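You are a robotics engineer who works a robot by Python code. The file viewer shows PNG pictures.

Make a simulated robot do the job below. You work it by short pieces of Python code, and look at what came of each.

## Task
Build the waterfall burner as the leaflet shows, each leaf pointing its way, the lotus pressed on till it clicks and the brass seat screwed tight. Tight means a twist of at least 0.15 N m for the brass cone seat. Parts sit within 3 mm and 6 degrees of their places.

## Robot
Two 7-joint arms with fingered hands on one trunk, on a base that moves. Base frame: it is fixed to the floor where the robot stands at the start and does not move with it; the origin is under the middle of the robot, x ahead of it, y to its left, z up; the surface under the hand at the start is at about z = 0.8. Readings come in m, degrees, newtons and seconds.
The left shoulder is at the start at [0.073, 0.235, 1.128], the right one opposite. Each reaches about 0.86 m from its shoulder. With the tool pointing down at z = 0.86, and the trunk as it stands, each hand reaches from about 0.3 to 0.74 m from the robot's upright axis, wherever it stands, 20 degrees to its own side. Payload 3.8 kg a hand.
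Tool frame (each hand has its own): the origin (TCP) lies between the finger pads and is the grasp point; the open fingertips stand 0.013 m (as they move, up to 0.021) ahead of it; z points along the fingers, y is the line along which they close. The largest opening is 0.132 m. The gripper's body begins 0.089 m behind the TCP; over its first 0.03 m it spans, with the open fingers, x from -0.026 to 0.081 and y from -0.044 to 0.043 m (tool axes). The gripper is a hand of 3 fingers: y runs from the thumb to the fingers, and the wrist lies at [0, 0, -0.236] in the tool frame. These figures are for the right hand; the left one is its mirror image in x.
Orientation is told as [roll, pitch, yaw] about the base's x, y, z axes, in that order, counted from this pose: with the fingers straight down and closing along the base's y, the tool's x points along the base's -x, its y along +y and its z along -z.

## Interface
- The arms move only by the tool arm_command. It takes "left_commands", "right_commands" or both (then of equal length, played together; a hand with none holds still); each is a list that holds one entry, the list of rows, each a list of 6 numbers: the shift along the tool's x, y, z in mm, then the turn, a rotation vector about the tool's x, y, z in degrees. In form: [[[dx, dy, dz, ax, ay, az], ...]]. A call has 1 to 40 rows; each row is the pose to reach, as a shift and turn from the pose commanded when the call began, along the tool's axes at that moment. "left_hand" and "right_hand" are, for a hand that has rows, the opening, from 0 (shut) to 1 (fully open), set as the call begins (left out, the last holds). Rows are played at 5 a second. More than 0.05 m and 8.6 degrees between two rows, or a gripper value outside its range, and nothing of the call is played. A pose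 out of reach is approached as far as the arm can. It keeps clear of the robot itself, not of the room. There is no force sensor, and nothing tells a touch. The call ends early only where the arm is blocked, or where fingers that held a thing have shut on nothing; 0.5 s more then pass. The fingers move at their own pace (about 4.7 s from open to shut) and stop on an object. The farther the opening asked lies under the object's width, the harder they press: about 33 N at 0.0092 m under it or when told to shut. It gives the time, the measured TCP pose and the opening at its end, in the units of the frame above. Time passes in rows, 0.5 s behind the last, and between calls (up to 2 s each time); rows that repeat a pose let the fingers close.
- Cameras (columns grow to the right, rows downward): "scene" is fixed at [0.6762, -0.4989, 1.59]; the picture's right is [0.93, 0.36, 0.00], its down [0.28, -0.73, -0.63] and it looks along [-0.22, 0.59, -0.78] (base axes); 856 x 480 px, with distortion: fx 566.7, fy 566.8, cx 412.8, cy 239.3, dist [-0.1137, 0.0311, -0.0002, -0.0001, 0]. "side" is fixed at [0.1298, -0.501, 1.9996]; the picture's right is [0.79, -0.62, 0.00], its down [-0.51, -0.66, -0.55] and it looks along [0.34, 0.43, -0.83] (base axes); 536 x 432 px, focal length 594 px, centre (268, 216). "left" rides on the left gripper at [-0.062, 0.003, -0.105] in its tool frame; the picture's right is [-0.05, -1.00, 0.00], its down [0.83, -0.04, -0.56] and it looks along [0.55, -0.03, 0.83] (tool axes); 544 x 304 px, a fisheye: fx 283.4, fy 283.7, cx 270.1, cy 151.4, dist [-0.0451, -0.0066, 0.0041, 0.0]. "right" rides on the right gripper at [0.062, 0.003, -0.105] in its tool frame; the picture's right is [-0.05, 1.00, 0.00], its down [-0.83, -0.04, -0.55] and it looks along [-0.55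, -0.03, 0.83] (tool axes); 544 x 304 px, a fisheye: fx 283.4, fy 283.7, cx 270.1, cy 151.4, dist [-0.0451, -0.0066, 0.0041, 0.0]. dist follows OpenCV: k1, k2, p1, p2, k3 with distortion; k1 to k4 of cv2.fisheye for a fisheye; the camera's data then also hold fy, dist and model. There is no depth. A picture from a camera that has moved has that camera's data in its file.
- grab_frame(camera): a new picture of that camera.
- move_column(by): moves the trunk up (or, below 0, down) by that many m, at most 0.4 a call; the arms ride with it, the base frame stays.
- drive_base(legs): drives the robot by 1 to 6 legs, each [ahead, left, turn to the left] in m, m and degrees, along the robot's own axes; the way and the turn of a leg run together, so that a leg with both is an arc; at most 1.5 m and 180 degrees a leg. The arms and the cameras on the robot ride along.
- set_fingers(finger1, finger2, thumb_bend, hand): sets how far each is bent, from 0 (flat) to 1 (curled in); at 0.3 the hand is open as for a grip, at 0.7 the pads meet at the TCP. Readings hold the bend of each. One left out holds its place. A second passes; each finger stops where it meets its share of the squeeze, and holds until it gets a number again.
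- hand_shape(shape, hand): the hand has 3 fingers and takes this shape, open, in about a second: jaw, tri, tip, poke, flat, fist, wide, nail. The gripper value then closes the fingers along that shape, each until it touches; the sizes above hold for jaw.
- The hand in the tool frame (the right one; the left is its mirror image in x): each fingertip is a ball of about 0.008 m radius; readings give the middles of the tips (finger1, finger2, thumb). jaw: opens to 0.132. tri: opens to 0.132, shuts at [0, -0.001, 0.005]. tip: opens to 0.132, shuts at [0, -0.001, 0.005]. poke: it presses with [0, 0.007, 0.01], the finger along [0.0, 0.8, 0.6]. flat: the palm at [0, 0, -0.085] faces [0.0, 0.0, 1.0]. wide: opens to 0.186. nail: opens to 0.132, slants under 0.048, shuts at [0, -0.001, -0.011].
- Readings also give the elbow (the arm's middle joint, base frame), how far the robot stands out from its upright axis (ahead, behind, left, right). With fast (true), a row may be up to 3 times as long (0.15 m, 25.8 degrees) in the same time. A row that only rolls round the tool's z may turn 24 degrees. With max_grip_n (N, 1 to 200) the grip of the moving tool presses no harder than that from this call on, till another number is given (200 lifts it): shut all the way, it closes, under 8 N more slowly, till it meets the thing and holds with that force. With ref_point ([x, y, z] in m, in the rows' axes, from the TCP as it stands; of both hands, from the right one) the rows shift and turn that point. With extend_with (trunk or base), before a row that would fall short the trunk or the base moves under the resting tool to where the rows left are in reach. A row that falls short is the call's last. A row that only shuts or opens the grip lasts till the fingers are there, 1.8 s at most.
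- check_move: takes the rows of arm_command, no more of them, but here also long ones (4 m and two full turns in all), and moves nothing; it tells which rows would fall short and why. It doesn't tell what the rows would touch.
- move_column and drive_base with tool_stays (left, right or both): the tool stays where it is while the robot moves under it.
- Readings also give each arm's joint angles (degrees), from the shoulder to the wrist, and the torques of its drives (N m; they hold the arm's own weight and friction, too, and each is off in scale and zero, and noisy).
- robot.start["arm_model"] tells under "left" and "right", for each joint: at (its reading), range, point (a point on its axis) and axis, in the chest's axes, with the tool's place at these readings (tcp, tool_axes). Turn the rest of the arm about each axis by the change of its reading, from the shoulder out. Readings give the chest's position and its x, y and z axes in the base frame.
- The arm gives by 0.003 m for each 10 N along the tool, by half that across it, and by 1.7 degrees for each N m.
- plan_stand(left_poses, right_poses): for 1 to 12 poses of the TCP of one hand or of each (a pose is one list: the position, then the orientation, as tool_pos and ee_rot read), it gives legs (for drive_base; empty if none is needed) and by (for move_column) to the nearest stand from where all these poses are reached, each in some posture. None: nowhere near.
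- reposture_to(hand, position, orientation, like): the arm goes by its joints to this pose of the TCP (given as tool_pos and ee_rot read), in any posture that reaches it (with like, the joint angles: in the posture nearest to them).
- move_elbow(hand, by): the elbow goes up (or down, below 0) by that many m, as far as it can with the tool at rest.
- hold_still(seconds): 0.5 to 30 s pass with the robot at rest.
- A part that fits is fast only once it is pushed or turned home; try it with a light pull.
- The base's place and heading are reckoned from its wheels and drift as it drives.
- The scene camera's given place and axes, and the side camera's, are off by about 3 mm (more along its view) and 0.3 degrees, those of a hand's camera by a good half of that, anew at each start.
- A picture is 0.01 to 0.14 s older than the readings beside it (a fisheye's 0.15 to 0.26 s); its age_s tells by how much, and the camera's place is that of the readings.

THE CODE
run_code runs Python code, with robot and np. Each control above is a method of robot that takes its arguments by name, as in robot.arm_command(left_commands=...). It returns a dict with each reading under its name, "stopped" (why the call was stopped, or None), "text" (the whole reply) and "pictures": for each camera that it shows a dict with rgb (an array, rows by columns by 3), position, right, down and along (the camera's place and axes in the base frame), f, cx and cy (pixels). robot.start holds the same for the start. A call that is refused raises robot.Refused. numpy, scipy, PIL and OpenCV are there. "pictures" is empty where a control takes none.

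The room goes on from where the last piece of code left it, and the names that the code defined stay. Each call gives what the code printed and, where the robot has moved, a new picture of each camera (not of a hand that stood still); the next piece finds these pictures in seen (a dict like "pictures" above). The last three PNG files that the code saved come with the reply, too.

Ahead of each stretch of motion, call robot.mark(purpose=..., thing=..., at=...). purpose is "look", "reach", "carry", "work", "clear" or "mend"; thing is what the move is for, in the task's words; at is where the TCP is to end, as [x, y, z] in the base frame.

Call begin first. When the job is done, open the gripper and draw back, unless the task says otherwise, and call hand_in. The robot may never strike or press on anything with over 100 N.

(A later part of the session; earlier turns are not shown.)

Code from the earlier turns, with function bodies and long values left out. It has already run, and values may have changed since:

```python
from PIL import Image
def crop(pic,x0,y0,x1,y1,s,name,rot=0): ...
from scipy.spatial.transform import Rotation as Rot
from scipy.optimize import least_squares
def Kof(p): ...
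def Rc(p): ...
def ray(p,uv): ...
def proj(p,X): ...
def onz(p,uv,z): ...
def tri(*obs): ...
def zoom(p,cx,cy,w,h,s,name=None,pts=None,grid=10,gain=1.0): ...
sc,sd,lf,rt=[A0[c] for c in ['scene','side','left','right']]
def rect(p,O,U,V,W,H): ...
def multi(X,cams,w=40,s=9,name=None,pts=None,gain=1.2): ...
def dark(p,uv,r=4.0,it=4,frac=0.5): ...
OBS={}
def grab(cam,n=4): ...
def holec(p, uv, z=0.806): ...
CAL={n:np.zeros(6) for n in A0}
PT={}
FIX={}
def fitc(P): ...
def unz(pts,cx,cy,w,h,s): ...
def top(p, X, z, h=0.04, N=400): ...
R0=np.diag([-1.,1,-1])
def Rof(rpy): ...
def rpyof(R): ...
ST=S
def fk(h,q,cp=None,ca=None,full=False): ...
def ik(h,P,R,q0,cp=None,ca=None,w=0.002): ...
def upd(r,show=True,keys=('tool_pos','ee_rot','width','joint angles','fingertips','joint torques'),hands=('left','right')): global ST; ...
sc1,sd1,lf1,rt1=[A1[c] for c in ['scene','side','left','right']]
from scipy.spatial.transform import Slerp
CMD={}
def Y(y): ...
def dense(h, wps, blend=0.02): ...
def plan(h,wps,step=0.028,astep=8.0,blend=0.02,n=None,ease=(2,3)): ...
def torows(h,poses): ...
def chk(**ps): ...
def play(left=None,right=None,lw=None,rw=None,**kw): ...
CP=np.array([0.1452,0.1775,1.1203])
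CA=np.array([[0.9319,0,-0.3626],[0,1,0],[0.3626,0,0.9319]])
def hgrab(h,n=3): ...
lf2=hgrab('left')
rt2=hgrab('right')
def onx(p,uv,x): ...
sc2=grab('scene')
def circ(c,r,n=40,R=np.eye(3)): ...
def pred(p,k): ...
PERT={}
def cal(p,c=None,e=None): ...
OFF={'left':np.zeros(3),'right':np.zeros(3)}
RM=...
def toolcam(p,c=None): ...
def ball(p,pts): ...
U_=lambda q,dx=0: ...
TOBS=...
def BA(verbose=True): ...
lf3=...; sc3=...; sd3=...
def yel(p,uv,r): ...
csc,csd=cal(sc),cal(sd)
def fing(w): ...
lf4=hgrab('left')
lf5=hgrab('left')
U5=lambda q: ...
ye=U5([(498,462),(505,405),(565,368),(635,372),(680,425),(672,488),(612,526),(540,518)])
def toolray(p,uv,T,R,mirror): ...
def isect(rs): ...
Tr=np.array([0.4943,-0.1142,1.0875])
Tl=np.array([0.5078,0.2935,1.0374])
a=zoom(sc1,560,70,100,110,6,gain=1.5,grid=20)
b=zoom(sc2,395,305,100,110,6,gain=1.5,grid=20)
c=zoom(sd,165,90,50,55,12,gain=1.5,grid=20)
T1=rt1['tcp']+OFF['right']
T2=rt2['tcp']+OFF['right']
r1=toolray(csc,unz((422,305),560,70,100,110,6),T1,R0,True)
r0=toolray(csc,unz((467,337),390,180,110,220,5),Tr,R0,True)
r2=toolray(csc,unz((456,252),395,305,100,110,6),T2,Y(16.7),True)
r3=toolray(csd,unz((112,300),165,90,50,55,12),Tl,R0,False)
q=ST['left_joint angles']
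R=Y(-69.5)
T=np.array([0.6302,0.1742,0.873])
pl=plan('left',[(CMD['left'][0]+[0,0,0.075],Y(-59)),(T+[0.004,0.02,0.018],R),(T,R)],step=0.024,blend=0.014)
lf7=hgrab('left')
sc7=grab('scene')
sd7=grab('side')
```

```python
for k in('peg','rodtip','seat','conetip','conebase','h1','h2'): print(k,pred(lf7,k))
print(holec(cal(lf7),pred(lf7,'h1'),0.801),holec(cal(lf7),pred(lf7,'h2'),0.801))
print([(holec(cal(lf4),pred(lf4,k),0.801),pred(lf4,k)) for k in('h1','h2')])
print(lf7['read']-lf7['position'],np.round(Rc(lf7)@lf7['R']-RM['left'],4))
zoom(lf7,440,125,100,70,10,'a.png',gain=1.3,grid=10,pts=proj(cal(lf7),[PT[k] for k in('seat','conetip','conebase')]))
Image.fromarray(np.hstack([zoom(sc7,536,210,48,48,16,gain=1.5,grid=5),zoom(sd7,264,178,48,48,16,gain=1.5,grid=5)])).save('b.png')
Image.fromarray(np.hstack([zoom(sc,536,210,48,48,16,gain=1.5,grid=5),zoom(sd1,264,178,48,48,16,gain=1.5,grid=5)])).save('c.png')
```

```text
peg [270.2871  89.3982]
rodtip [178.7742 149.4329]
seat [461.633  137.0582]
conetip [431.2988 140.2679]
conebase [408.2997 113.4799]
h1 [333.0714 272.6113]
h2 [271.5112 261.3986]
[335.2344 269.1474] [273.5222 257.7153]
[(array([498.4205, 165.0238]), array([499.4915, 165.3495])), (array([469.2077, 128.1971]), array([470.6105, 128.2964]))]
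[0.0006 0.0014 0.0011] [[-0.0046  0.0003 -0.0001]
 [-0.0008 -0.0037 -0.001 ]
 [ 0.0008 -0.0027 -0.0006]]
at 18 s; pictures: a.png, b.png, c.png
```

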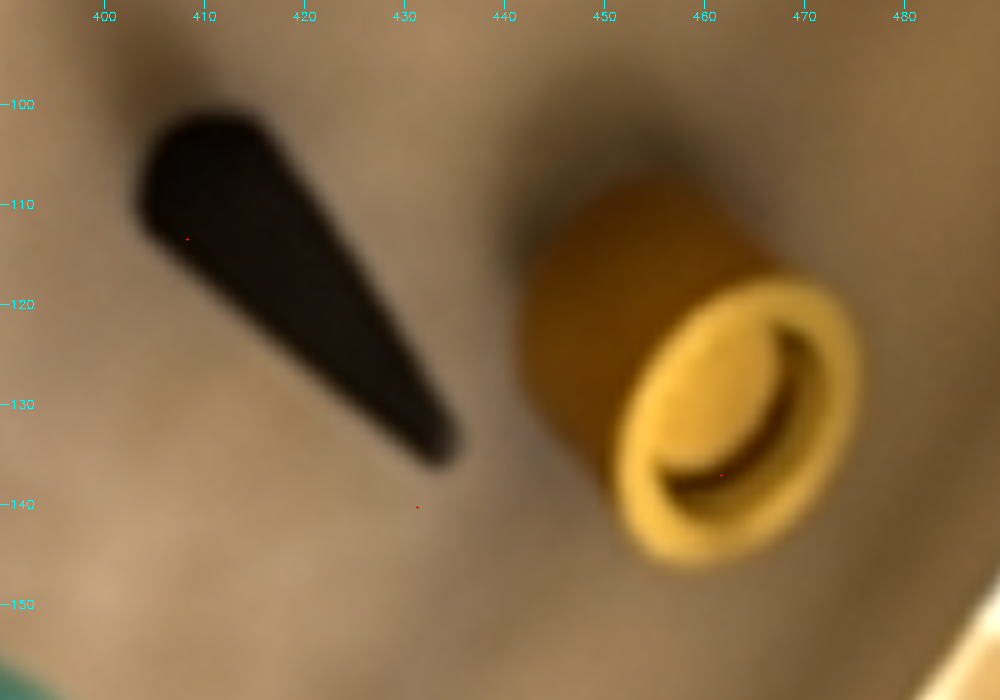

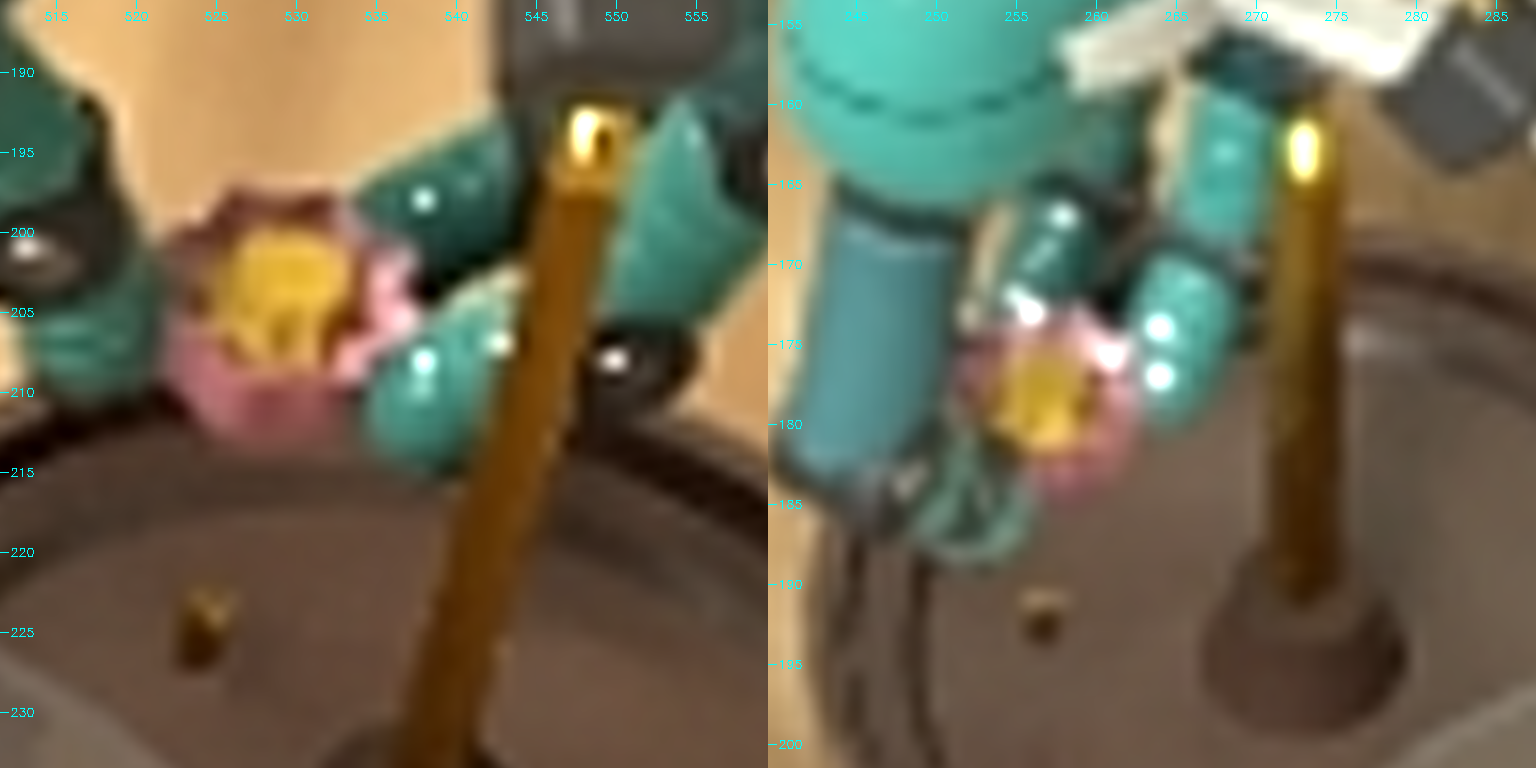

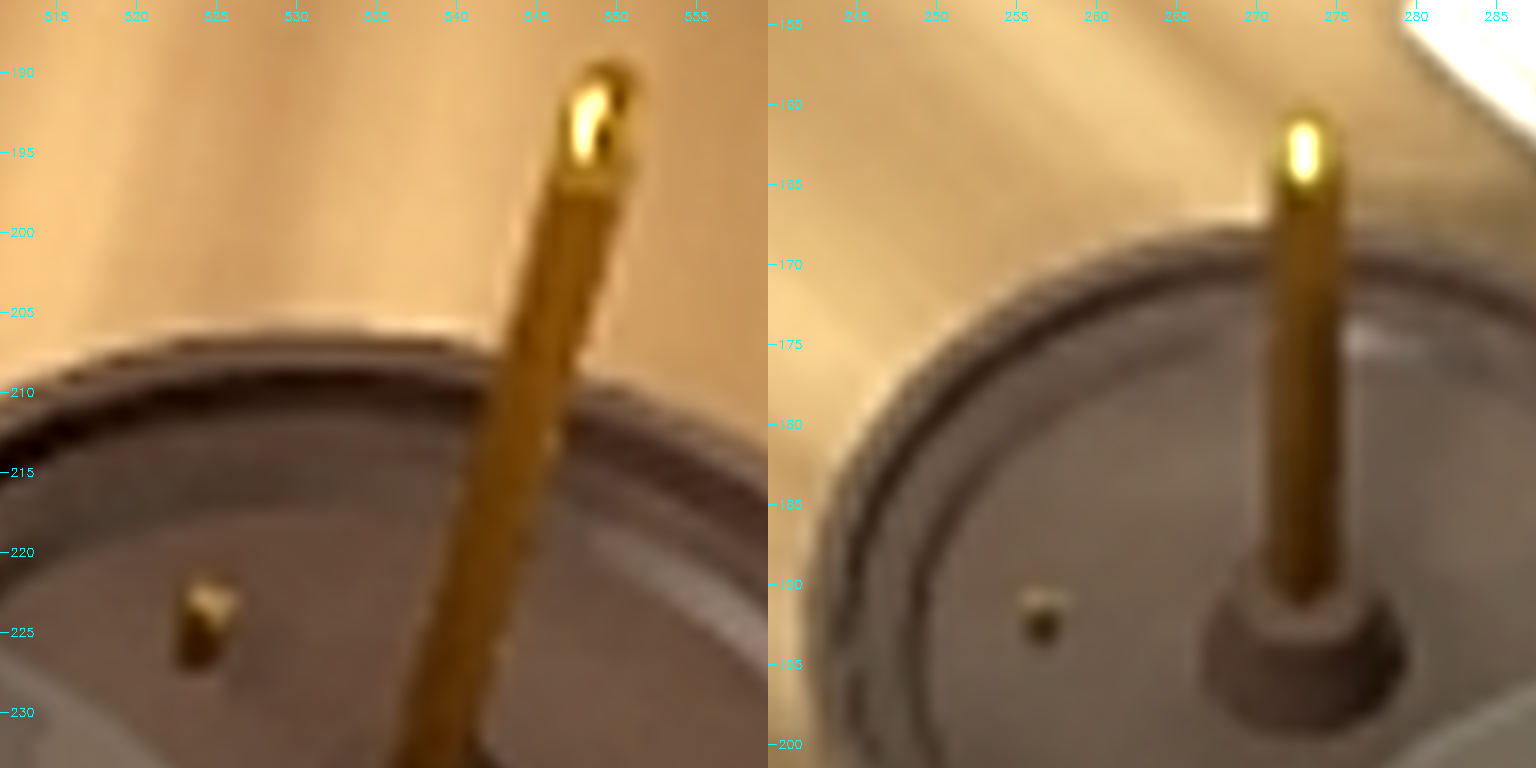

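```python
FRAME=np.zeros(3)
def cal(p,c=None,e=None,fr=None):
    if 'raw' in p: p=p['raw']
    if c is None: c=CAL[p['name']]
    if e is None: e=PERT.get(id(p),np.zeros(6))
    if fr is None: fr=FRAME
    R=Rc(p)@Rot.from_rotvec(e[3:]).as_matrix().T;q=dict(p);q['raw']=p
    pos=p['position']+c[:3]@R+e[:3];R=Rot.from_rotvec(c[3:]).as_matrix()@R
    if p.get('pre') or p['name'] in('scene','side'):
        Z=Rot.from_rotvec([0,0,fr[2]]).as_matrix();o=np.array([0.12,0.18,0]);pos=o+Z@(pos-o)+[fr[0],fr[1],0];R=R@Z.T
    q['position']=pos;q['right'],q['down'],q['along']=R
    return q
def BA(verbose=True):
    global FRAME,COV
    names=list(OBS);cn=list(CAL);pics={}
    for k in names:
        for p,uv in OBS[k]:
            if p['name'] in OFF: pics[id(p)]=p
    pid=list(pics);n0=24+6+3;n1=n0+6*len(pid)
    x0=np.r_[np.concatenate([CAL[n] for n in cn]),OFF['left'],OFF['right'],FRAME,np.concatenate([PERT.get(i,np.zeros(6)) for i in pid]),np.concatenate([PT[k] if k in PT else tri(*[(cal(p),uv) for p,uv in OBS[k]])[0] for k in names])]
    byp={}
    for j,k in enumerate(names):
        for p,uv in OBS[k]: byp.setdefault(id(p),(p,[],[]));byp[id(p)][1].append(j);byp[id(p)][2].append(uv)
    def res(x):
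        C={n:x[6*i:6*i+6] for i,n in enumerate(cn)};O={'left':x[24:27],'right':x[27:30]};F=x[30:33];r=[x[24:30]/0.001,F/[0.003,0.003,0.008]]
        for n in cn:
            s=np.array([.003,.003,.005,.005,.005,.005])*(1 if n in('scene','side') else 0.55);r.append(C[n]/s)
        for p,X,uv in TOBS: r.append(((proj(toolcam(p,C[p['name']]),X)-uv)/0.7).ravel())
        E={i:x[n0+6*j:n0+6*j+6] for j,i in enumerate(pid)};X=x[n1:].reshape(-1,3)
        for i,p in pics.items():
            e=E[i];r.append(e[3:]/np.radians(0.1))
            if p.get('pre'): r.append(e[:3]/0.0008)
            else: r.append((e[:3]-O[p['name']])/p.get('sig',0.0006));r.append((p['position']+e[:3]-p['read'])/0.0008)
        for i,(p,js,uv) in byp.items():
            c=cal(p,C[p['name']],E.get(i,np.zeros(6)),F)
            s=0.25 if p['name'] in('scene','side') else np.hypot(0.3,0.04/np.linalg.norm(X[js]-c['position'],axis=1))[:,None]
            r.append(((proj(c,X[js])-np.array(uv))/s).ravel())
        for j,k in enumerate(names):
            if k in FIX: r.append((X[j]-FIX[k][0])/FIX[k][1])
        return np.concatenate(r)
    o=least_squares(res,x0,x_scale=0.002,loss='soft_l1',f_scale=2,max_nfev=25,ftol=1e-5)
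    COV=np.linalg.pinv(o.jac.T@o.jac);sg=np.sqrt(np.diag(COV));x=o.x;print('cost',o.cost)
    for i,n in enumerate(cn):
        CAL[n]=x[6*i:6*i+6];print(n,np.round(CAL[n][:3]*1000,1),np.round(np.degrees(CAL[n][3:]),2))
    OFF['left']=x[24:27];OFF['right']=x[27:30];FRAME=x[30:33];print('off',np.round(x[24:33]*1000,1))
    for j,i in enumerate(pid): PERT[i]=x[n0+6*j:n0+6*j+6]
    print([(pics[i]['name'][0],np.round(PERT[i][:3]*1000,1).tolist()) for i in pid][-8:])
    for j,k in enumerate(names):
        PT[k]=x[n1+3*j:n1+3*j+3]
        if verbose is True or k in verbose: print(k,PT[k],np.round(sg[n1+3*j:n1+3*j+3]*1000,1),[np.round(np.linalg.norm(proj(cal(p),PT[k])-uv),1).item() for p,uv in OBS[k]])
U7=lambda q:unz(q,272,115,200,140,6)
OBS['peg'].append((lf7,U7((613,234))))
OBS['rodtip']=[(sc,(549.3,190.5)),(sd,(273,160.7)),(rt1,(356.2,97.2)),(lf7,U7((77,557)))]
OBS['seat'].append((lf7,(463.5,131.8)));OBS['conetip'].append((lf7,(433.2,134)));OBS['conebase'].append((lf7,(410.3,108)))
for p in(lf7,lf4):
    for k in('h1','h2'): OBS[k].append((p,holec(cal(p),pred(p,k),0.801)))
y7=U7([(492,560),(498,513),(565,470),(635,476),(679,530),(672,585),(610,632),(535,624)]).mean(0)
OBS['lot7']=[(lf7,y7),(sc7,(529.8,202.4)),(sd7,(256.7,177.5))]
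OBS['lot5']=[(lf5,ye.mean(0)),(lf4,(270,93)),(sd3,(222.1,116.3)),(sc3,(590.8,145.6)),(lf3,(219,6.2))]
OBS['pegbase']=[(lf7,(273.3,78.5)),(sc,(523.9,226.3)),(sd1,(256.6,192.8)),(lf1,(474,68.3)),(rt1,(350,41))]
BA()
```

```text
cost 72.83949444736372
scene [-1.8  6.6 -4.3] [ 0.02 -0.09 -0.03]
side [ 1.6  4.3 -2.5] [ 0.12 -0.12  0.1 ]
left [-1.7  0.9 -0.2] [-0.02  0.03 -0.15]
right [-1.  -1.3 -0.2] [ 0.38  0.   -0.  ]
off [ 0.6  1.2  0.1  0.2  0.1 -0.   0.1 -3.3  1.4]
[('r', [0.1, 0.0, 0.2]), ('l', [0.7, 2.5, 0.8]), ('l', [0.5, 1.5, -0.6]), ('r', [0.4, 0.3, -0.2]), ('l', [0.7, 1.5, 0.3]), ('l', [1.4, 0.5, 0.4]), ('l', [0.8, 0.5, -0.2]), ('l', [-0.1, 1.5, 0.1])]
green [ 0.5122 -0.1742  0.825 ] [0.7 0.6 1. ] [0.2, 0.1, 0.2, 0.0, 0.1]
white [ 0.4649 -0.0921  0.8257] [0.6 0.6 0.9] [0.2, 0.2, 0.0, 0.1, 0.0]
blue [ 0.4603 -0.0231  0.8256] [0.6 0.6 0.9] [0.1, 0.1, 0.1, 0.2, 0.1]
yellow [ 0.6935 -0.1517  0.8258] [0.8 0.7 1.1] [0.3, 0.1, 0.3, 0.2]
seat [0.4797 0.1415 0.8189] [0.5 0.6 0.8] [0.1, 0.2, 0.1, 0.1, 0.1]
conetip [0.5259 0.1524 0.839 ] [0.5 0.5 0.7] [0.2, 0.1, 0.1, 0.2, 0.3]
conebase [0.526  0.1525 0.8002] [0.5 0.6 0.8] [0.1, 0.3, 0.1, 0.0, 0.2]
lotus [0.7094 0.4859 0.8164] [0.6 1.  1.4] [0.3, 0.2, 0.2, 0.2]
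rodtip [0.6602 0.1468 0.9424] [0.5 0.7 1. ] [0.2, 0.7, 0.1, 0.2]
peg [0.6313 0.1741 0.82  ] [0.5 0.6 0.9] [0.3, 0.0, 0.1, 0.2, 0.2]
h1 [0.4679 0.3575 0.7998] [0.6 0.6 0.8] [0.1, 0.1, 0.2, 0.2, 0.2, 0.1, 0.2]
h2 [0.5484 0.3601 0.7998] [0.5 0.6 0.8] [0.1, 0.1, 0.0, 0.3, 0.1, 0.2]
h3 [0.539  0.65   0.7998] [0.8 2.1 2. ] [0.0, 0.0, 0.0]
h4 [0.4588 0.6468 0.8003] [0.9 2.  2. ] [0.1, 0.1]
TL [0.909  0.2505 1.0603] [1.1 1.7 1.7] [0.0, 0.1]
TR [ 0.9315 -0.1742  1.0612] [1.5 1.3 2.1] [0.1, 0.3]
BR [ 0.7777 -0.1826  0.8039] [0.9 0.8 1.4] [0.2, 0.5, 0.5]
lot7 [0.6315 0.1797 0.8716] [0.5 1.1 1.7] [1.0, 0.9, 1.7]
lot5 [0.7095 0.4283 0.8193] [0.4 0.5 1. ] [0.3, 0.2, 0.4, 0.2, 0.2]
pegbase [0.6316 0.1738 0.812 ] [0.5 0.6 0.9] [0.2, 0.2, 0.6, 0.2, 0.5]
at 18 s; pictures: none, as the robot has not moved
```

```python
csc,csd=cal(sc),cal(sd);c7=cal(lf7)
print(tri((csc,(529.8,202.4)),(csd,(256.7,177.5))),tri((csc,(524.5,223)),(csd,(256.7,191.3))))
for z in(.87,.875,.878):
    X=onz(c7,y7,z);print(X,proj(csc,X),proj(csd,X))
print(c7['position'],lf7['position'],lf7['read'],seen['left']['position'],seen['left']['age_s'],lf7['age_s'])
lf8=hgrab('left');sc8=grab('scene');sd8=grab('side')
Image.fromarray(np.hstack([zoom(lf7,240,105,140,100,6,gain=1.5),zoom(lf8,240,105,140,100,6,gain=1.5)])).save('a.png')
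Image.fromarray(np.hstack([zoom(sc8,536,210,48,48,16,gain=1.5,grid=5),zoom(sd8,264,178,48,48,16,gain=1.5,grid=5)])).save('b.png')
```

```text
(array([0.6323, 0.1743, 0.8751]), [array([-0.,  0.]), array([-0., -0.])]) (array([0.6315, 0.1745, 0.8199]), [array([-0.1,  0.1]), array([-0. , -0.1])])
[0.6309 0.1811 0.87  ] [529.4217 201.521 ] [254.5428 177.2304]
[0.6321 0.1783 0.875 ] [530.1765 200.8329] [255.6057 176.4456]
[0.6328 0.1767 0.878 ] [530.6336 200.4162] [256.247 175.972]
[0.6567 0.1209 0.9794] [0.6547 0.1172 0.978 ] [0.6553 0.1186 0.9791] [0.6553 0.1186 0.9791] 0.225 0.225
at 18 s; pictures: a.png, b.png
```

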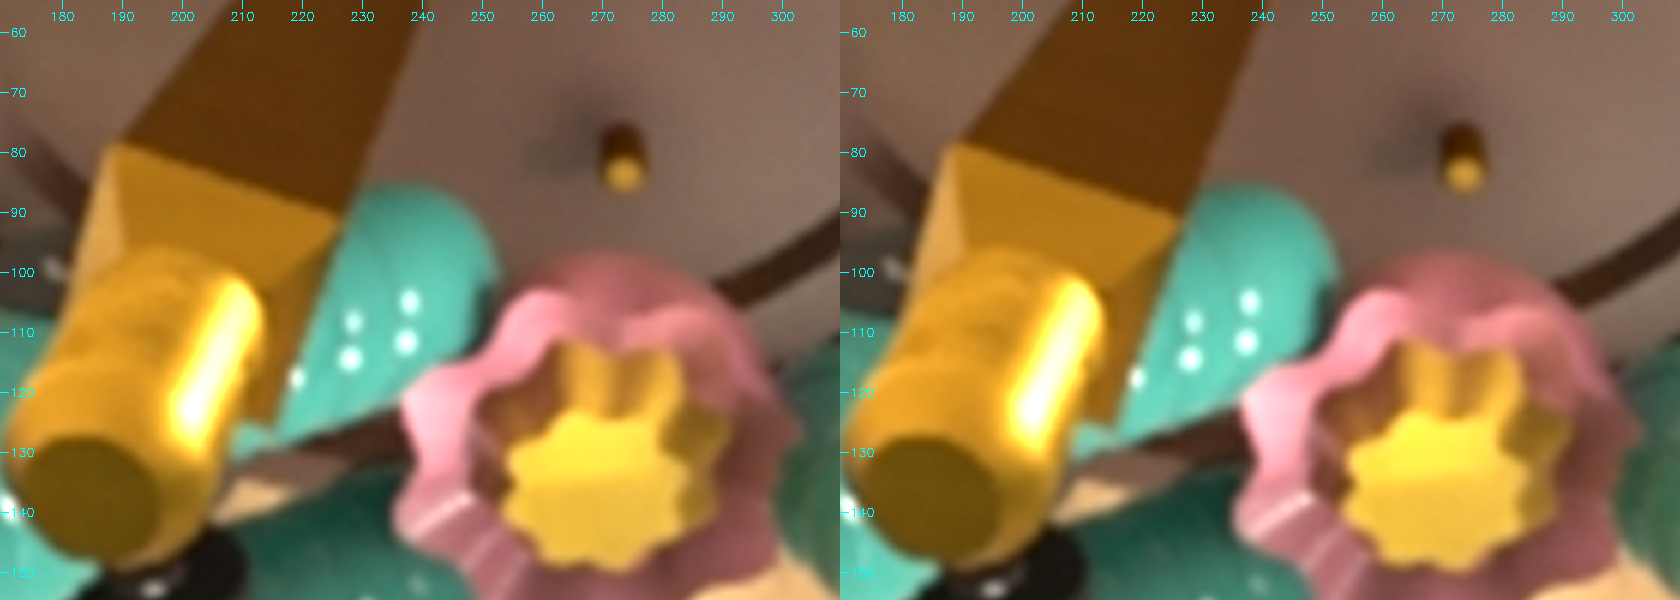

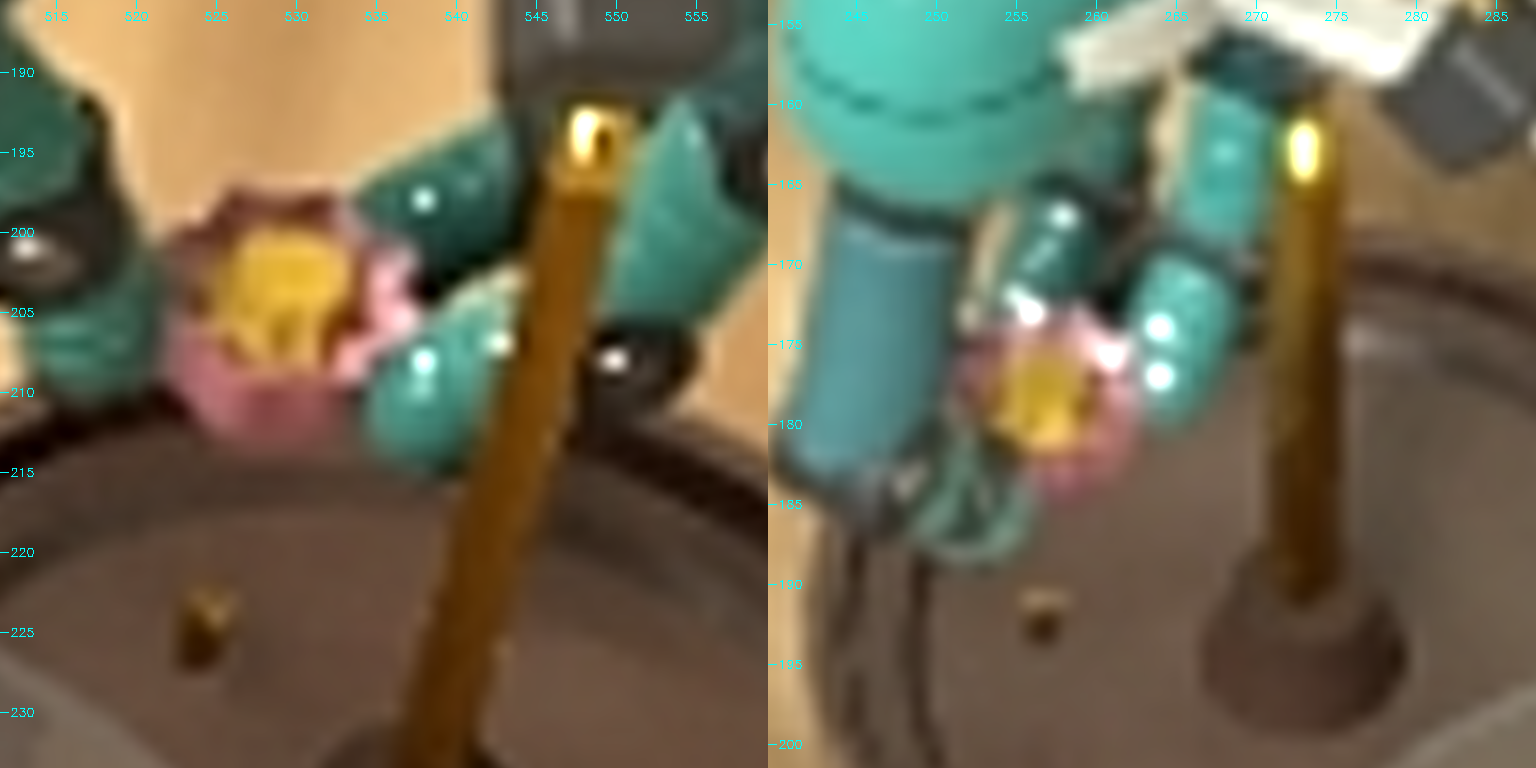

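```python
r=upd(robot.hold_still(seconds=0.5))
lf8=hgrab('left');rt8=hgrab('right');sc8=grab('scene');sd8=grab('side')
zoom(lf8,272,115,200,140,6,'a.png',gain=1.5,grid=10)
Image.fromarray(np.hstack([zoom(lf8,200,130,70,70,10,gain=1.5),zoom(lf8,440,125,100,70,10,gain=1.3,grid=10)])).save('b.png')
print(dark(rt8,(269.3,88.6),12),dark(rt2,(269.3,88.6),12))
print(yel(sd8,(256.7,177.5),5),yel(sd7,(256.7,177.5),5),yel(sc8,(529.8,202.4),6),yel(sc7,(529.8,202.4),6))
```

```text
t 18.9 stopped None
left tool_pos=[0.63, 0.1749, 0.8732] ee_rot=[0.0, -0.1, -69.2] width=0.0204 joint angles=[100.5, 32.3, -66.9, 84.3, -97.0, 93.8, -86.9] fingertips=[[-0.0122, 0.0166, 0.0056], [0.011, 0.0172, 0.005], [-0.0003, -0.0185, 0.0044]] joint torques=[13.14, 6.49, 5.42, 0.41, 0.05, -0.17, -0.07]
right tool_pos=[0.5118, -0.1725, 0.8864] ee_rot=[0.0, 0.2, 16.7] width=0.036 joint angles=[83.0, 99.8, -67.0, 124.7, 96.1, -77.0, -60.5] fingertips=[[0.0119, 0.0261, 0.0052], [-0.0121, 0.0256, 0.0045], [-0.0002, -0.0271, 0.0041]] joint torques=[8.05, 6.08, 5.13, -0.39, 0.21, 0.03, -0.07]
[270.4253  88.285 ] [269.0181  88.5692]
[256.6706 178.6181] [256.7222 178.7398] [529.3219 203.4017] [529.2564 203.6506]
at 19 s; pictures: scene, side, a.png, b.png
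```

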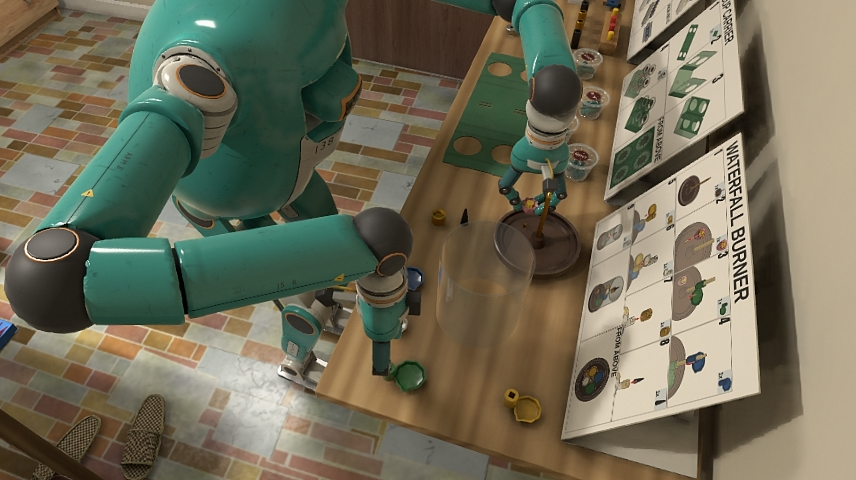

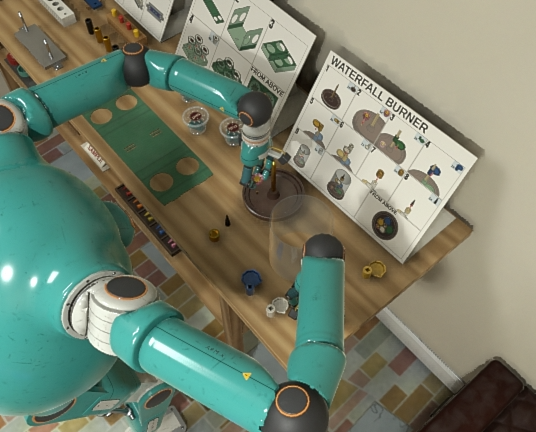

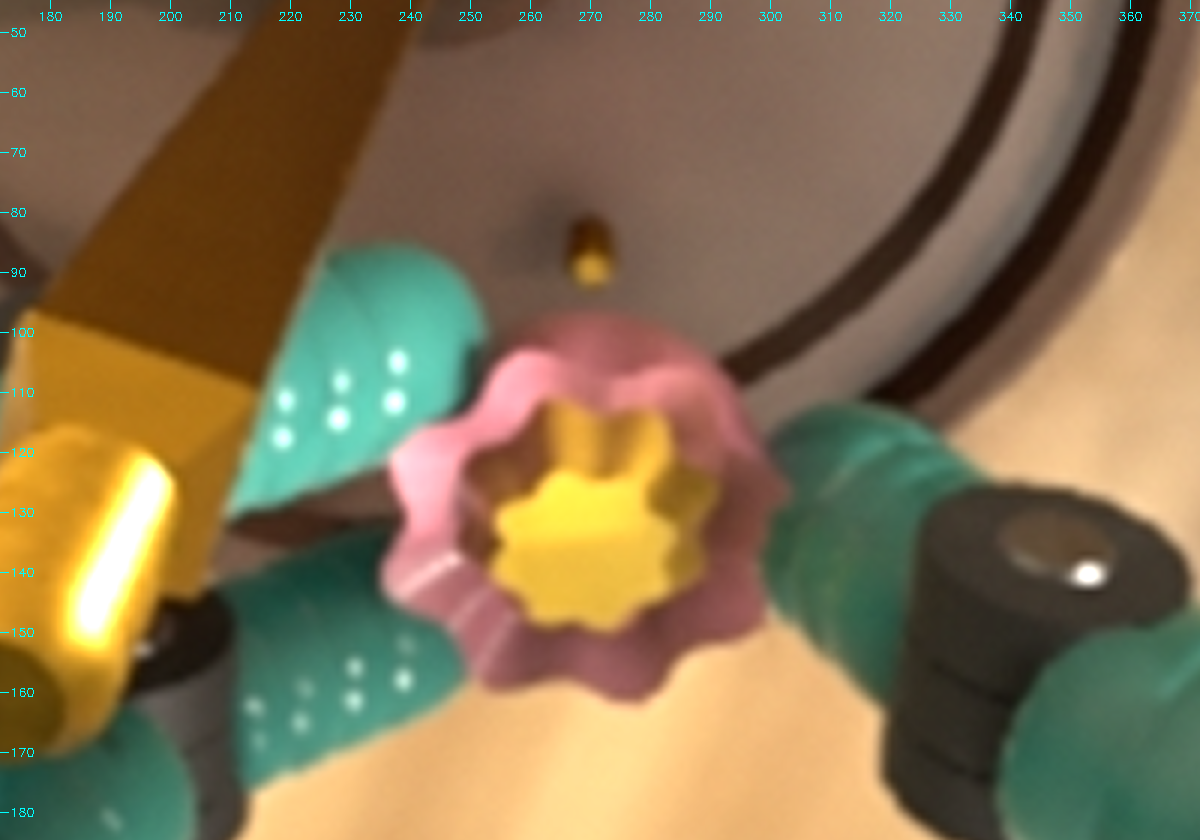

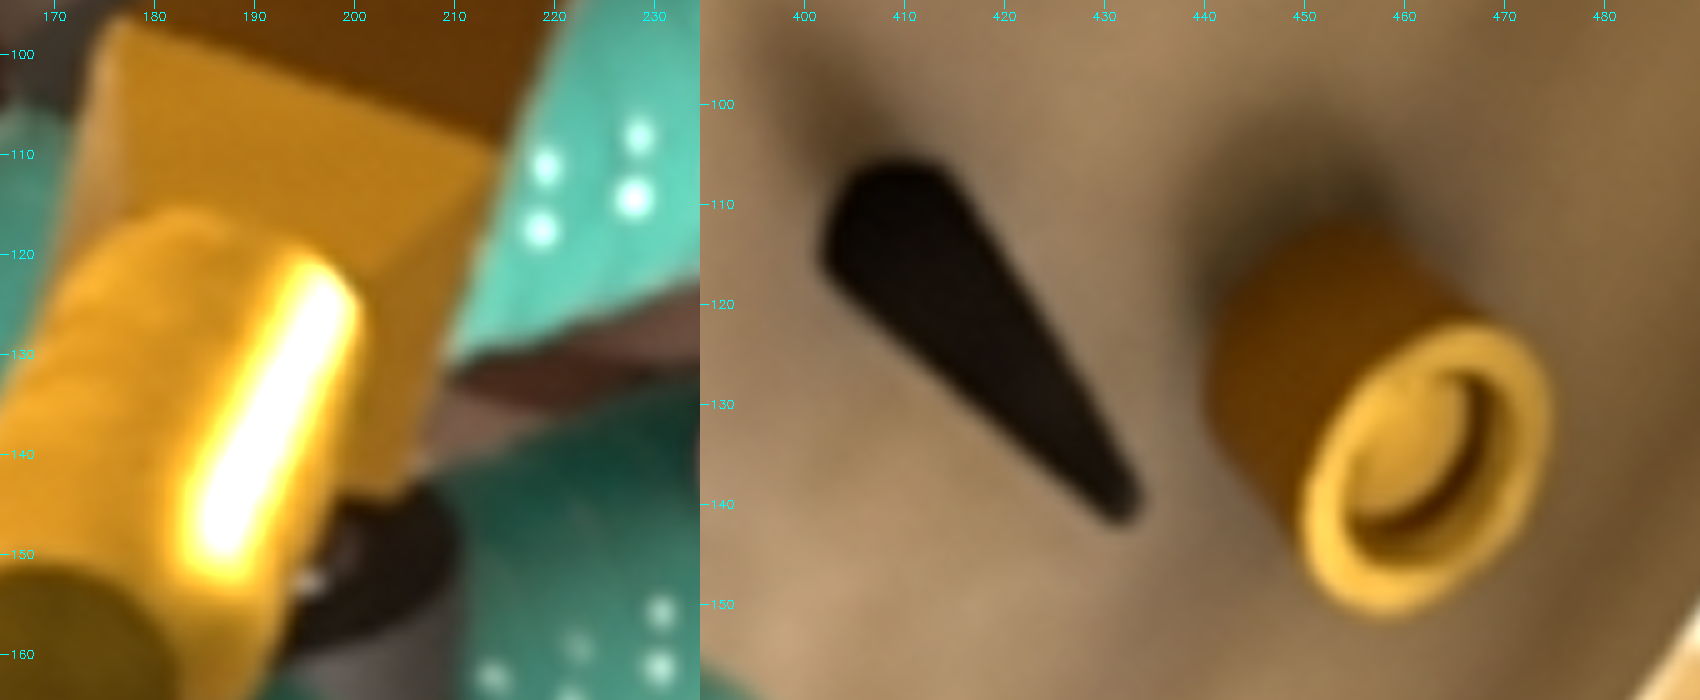

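```python
import inspect
def BA(verbose=True):
    global FRAME,COV
    names=list(OBS);cn=list(CAL);pics={}
    for k in names:
        for p,uv in OBS[k]:
            if p['name'] in OFF: pics[id(p)]=p
    pid=list(pics);n0=24+6+3;n1=n0+6*len(pid)
    x0=np.r_[np.concatenate([CAL[n] for n in cn]),OFF['left'],OFF['right'],FRAME,np.concatenate([PERT.get(i,np.zeros(6)) for i in pid]),np.concatenate([PT[k] if k in PT else tri(*[(cal(p),uv) for p,uv in OBS[k]])[0] for k in names])]
    byp={}
    for j,k in enumerate(names):
        for p,uv in OBS[k]: byp.setdefault(id(p),(p,[],[]));byp[id(p)][1].append(j);byp[id(p)][2].append(uv)
    def res(x):
        C={n:x[6*i:6*i+6] for i,n in enumerate(cn)};O={'left':x[24:27],'right':x[27:30]};F=x[30:33];r=[x[24:30]/0.001,F/[0.003,0.003,0.005]]
        for n in cn:
            s=np.array([.003,.003,.005,.005,.005,.005])*(1 if n in('scene','side') else 0.55);r.append(C[n]/s)
        for p,X,uv in TOBS: r.append(((proj(toolcam(p,C[p['name']]),X)-uv)/0.7).ravel())
        E={i:x[n0+6*j:n0+6*j+6] for j,i in enumerate(pid)};X=x[n1:].reshape(-1,3)
        for i,p in pics.items():
            e=E[i];st=p.get('stale',0);r.append(e[3:]/np.radians(0.1+100*st))
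            if p.get('pre'): r.append(e[:3]/0.0008)
            else: r.append((e[:3]-O[p['name']])/(0.0005+st));r.append((p['position']+e[:3]-p['read'])/(0.0008+st))
        for i,(p,js,uv) in byp.items():
            c=cal(p,C[p['name']],E.get(i,np.zeros(6)),F)
            s=0.25 if p['name'] in('scene','side') else np.hypot(0.3,0.04/np.linalg.norm(X[js]-c['position'],axis=1))[:,None]
            r.append(((proj(c,X[js])-np.array(uv))/s).ravel())
        for j,k in enumerate(names):
            if k in FIX: r.append((X[j]-FIX[k][0])/FIX[k][1])
        return np.concatenate(r)
    o=least_squares(res,x0,x_scale=0.002,loss='soft_l1',f_scale=2,max_nfev=25,ftol=1e-5)
    COV=np.linalg.pinv(o.jac.T@o.jac);sg=np.sqrt(np.diag(COV));x=o.x;print('cost',o.cost)
    for i,n in enumerate(cn):
        CAL[n]=x[6*i:6*i+6];print(n,np.round(CAL[n][:3]*1000,1),np.round(np.degrees(CAL[n][3:]),2))
    OFF['left']=x[24:27];OFF['right']=x[27:30];FRAME=x[30:33];print('off',np.round(x[24:33]*1000,1))
    for j,i in enumerate(pid): PERT[i]=x[n0+6*j:n0+6*j+6]
    print([(pics[i]['name'][0],pics[i].get('stale',0),np.round(PERT[i][:3]*1000,1).tolist()) for i in pid])
    for j,k in enumerate(names):
        PT[k]=x[n1+3*j:n1+3*j+3]
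        if verbose is True or k in verbose: print(k,PT[k],np.round(sg[n1+3*j:n1+3*j+3]*1000,1),[np.round(np.linalg.norm(proj(cal(p),PT[k])-uv),1).item() for p,uv in OBS[k]])
for p,s in((lf1,.002),(rt1,.002),(lf2,.005),(rt2,.004),(lf3,.003),(lf4,.003),(lf5,.003),(lf7,.006)): p['stale']=s
OBS['peg'].append((lf8,U7((592,269))));OBS['pegbase'].append((lf8,U7((590,238))))
OBS['seat'].append((lf8,(462.2,136.7)));OBS['conetip'].append((lf8,(431.3,139.6)));OBS['conebase'].append((lf8,(408.5,113)))
for k in('h1','h2'): OBS[k].append((lf8,holec(cal(lf8),pred(lf8,k),0.801)))
OBS['lot7']=[(lf8,y7),(sc8,(529.8,202.2)),(sd8,(256.7,177.4))]
for k,uv,r_ in(('green',(270,88.6),12),('white',(411.5,58),9),('blue',(479,85),6),('yellow',(250,261),4.5)): OBS[k].append((rt8,dark(rt8,uv,r_)))
OBS['rodtip'].append((lf8,(169.8,162.3)))
BA(['peg','pegbase','lot7','lot5','rodtip','green','white','blue','yellow','seat','conebase','h1'])
zoom(lf8,185,135,90,90,10,'a.png',gain=1.5,pts=[(169.8,162.3)])
c8=cal(lf8)
for z in(.926,.93):
    Q=onz(c8,[(175.8,96.3),(214.8,109.8),(204.8,144)],z);print(Q,np.linalg.norm(np.diff(Q,axis=0),axis=1),np.degrees(np.arctan2(*np.diff(Q,axis=0)[:,[1,0]].T)),(Q[0]+Q[2])/2)
```

```text
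cost 33.73372005736701
scene [-0.1  6.1 -3.8] [ 0.01  0.05 -0.06]
side [ 0.9  1.9 -1.5] [ 0.22 -0.13  0.09]
left [-1.6  0.6  0.8] [ 0.11  0.05 -0.08]
right [-0.9 -0.9 -0.3] [0.21 0.02 0.03]
off [-0.1  0.6  0.1  0.4  0.5  0.4  0.8 -2.2  1.3]
[('r', 0, [-0.1, 0.2, 0.6]), ('l', 0, [0.1, 0.1, 0.1]), ('r', 0.004, [0.2, 1.3, 0.5]), ('r', 0, [0.5, 0.6, 0.5]), ('l', 0.006, [0.8, 4.2, 2.6]), ('l', 0, [-0.1, 0.7, 0.1]), ('l', 0.005, [-0.7, 0.4, -1.2]), ('r', 0.002, [0.7, 2.2, 0.1]), ('l', 0.002, [0.6, 1.1, 0.0]), ('l', 0.003, [1.4, 0.0, 2.4]), ('l', 0.003, [0.2, 0.5, -0.0]), ('l', 0.003, [-0.9, 1.4, -0.0])]
green [ 0.5121 -0.1727  0.8254] [0.7 0.6 1. ] [0.2, 0.1, 0.2, 0.1, 0.1, 0.1]
white [ 0.4649 -0.0905  0.8261] [0.7 0.7 1. ] [0.1, 0.1, 0.0, 0.1, 0.0, 0.0]
blue [ 0.4602 -0.0216  0.8262] [0.6 0.7 0.9] [0.2, 0.1, 0.1, 0.1, 0.0, 0.1]
yellow [ 0.6933 -0.15    0.8259] [0.8 0.7 1.1] [0.2, 0.1, 0.2, 0.0, 0.1]
seat [0.4795 0.1426 0.8197] [0.6 0.7 0.9] [0.1, 0.2, 0.1, 0.1, 0.1, 0.0]
conebase [0.5258 0.1537 0.8008] [0.6 0.7 0.9] [0.0, 0.2, 0.0, 0.1, 0.1, 0.1]
rodtip [0.66   0.1485 0.9436] [0.6 1.  1.2] [0.8, 0.3, 0.2, 0.1, 0.8]
peg [0.631  0.1756 0.8204] [0.6 0.7 1.1] [0.2, 0.2, 0.2, 0.1, 0.2, 0.2]
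h1 [0.4678 0.3578 0.8011] [0.8 0.9 1.1] [0.1, 0.1, 0.1, 0.1, 0.1, 0.0, 0.1, 0.1]
lot7 [0.6319 0.1746 0.8768] [0.6 0.9 1.2] [0.1, 0.1, 0.1]
lot5 [0.7088 0.4287 0.8195] [0.9 1.4 1.6] [0.0, 0.0, 0.3, 0.3, 0.0]
pegbase [0.6313 0.1754 0.8124] [0.6 0.7 1.1] [0.0, 0.3, 0.3, 0.1, 0.3, 0.1]
[[0.6649 0.1465 0.926 ]
 [0.6562 0.1464 0.926 ]
 [0.6557 0.1552 0.926 ]] [0.0087 0.0088] [-179.0113   93.1457] [0.6603 0.1509 0.926 ]
[[0.6642 0.1444 0.93  ]
 [0.6562 0.1443 0.93  ]
 [0.6557 0.1524 0.93  ]] [0.008  0.0081] [-179.0113   93.1457] [0.6599 0.1484 0.93  ]
at 19 s; pictures: a.png
```

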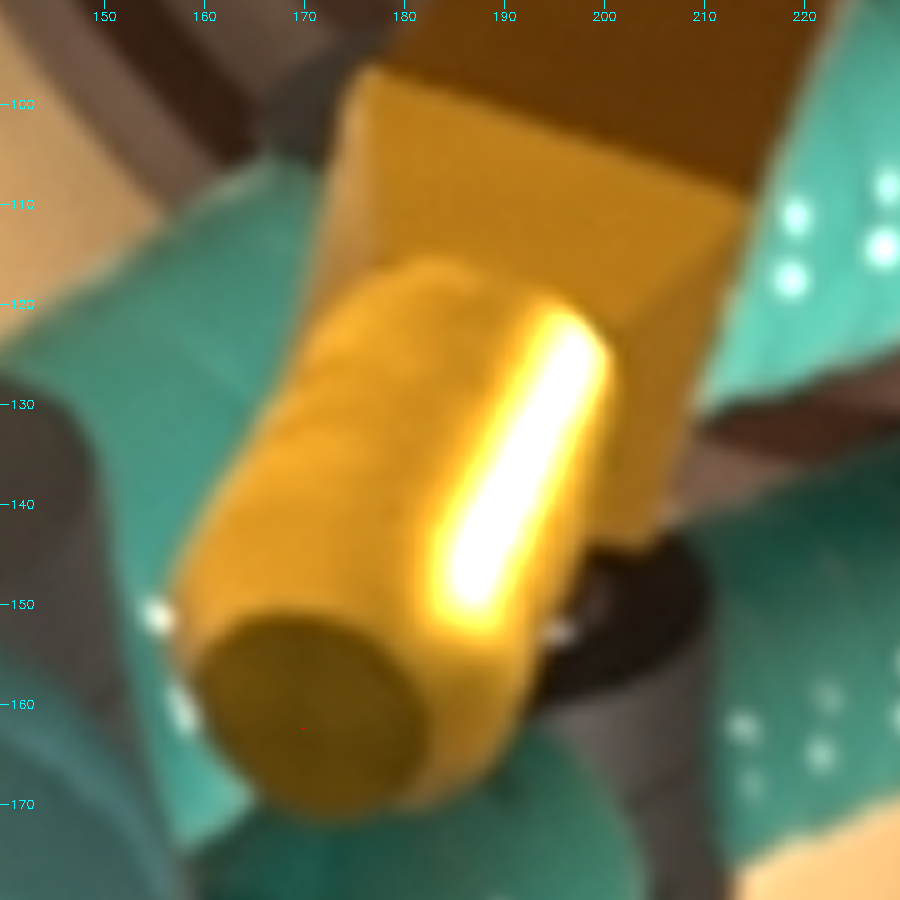

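```python
def jac(h,q):
    P,R=fk(h,q,CP,CA);J=[]
    for i in range(7):
        q2=np.array(q,float);q2[i]+=0.01;P2,R2=fk(h,q2,CP,CA)
        J.append(np.r_[P2-P,Rot.from_matrix(R2@R.T).as_rotvec()]/np.radians(0.01))
    return np.array(J)
def line(h,T,step,R=None,start=None):
    P,R0_=CMD[h] if start is None else start;T=np.array(T,float);R=R0_ if R is None else R
    n=max(1,int(np.ceil(np.linalg.norm(T-P)/step-1e-6)));s=Slerp([0,1],Rot.from_matrix([R0_,R]))
    return [(P+(T-P)*t,s(t).as_matrix()) for t in np.arange(1,n+1)/n]
R=CMD['left'][1];xy=CMD['left'][0][:2]+[-0.0006,0.0005]
pl=[(np.r_[xy,z],R) for z in(.869,.862,.854,.847,.842,.839,.837,.8355,.834,.8325,.832,.832)]
robot.mark(purpose='carry',thing='lotus',at=pl[-1][0].tolist())
r=play(left=pl)
print(jac('left',r['left_joint angles'])[:,2])
lf9=hgrab('left');sc9=grab('scene');sd9=grab('side')
zoom(lf9,272,115,200,140,6,'a.png',gain=1.5,grid=10)
multi(CMD['left'][0]+[0.01,-0.01,0.04],[cal(sc9),cal(sd9)],100,8,'b.png',gain=1.4)
```

```text
t 21.8 stopped None
left tool_pos=[0.6294, 0.176, 0.8309] ee_rot=[-0.1, -0.1, -69.2] width=0.02 joint angles=[97.2, 31.2, -69.2, 83.0, -99.9, 90.2, -87.7] fingertips=[[-0.0122, 0.0166, 0.0056], [0.012, 0.0148, 0.0049], [0.0004, -0.0177, 0.0034]] joint torques=[13.45, 6.21, 5.04, -0.06, -0.69, -0.39, 0.01]
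left cmd [0.6296 0.1747 0.832 ] err [-0.2  1.3 -1.1] [nan nan nan] fk [-0.4  0.  -2.1] rot [-0.13  0.06  0.3 ] chest [0.1463, 0.1785, 1.1192]
[ 0.4636  0.0744  0.3163  0.0523  0.0009  0.0002 -0.    ]
at 22 s; pictures: scene, left, side, a.png, b.png
```

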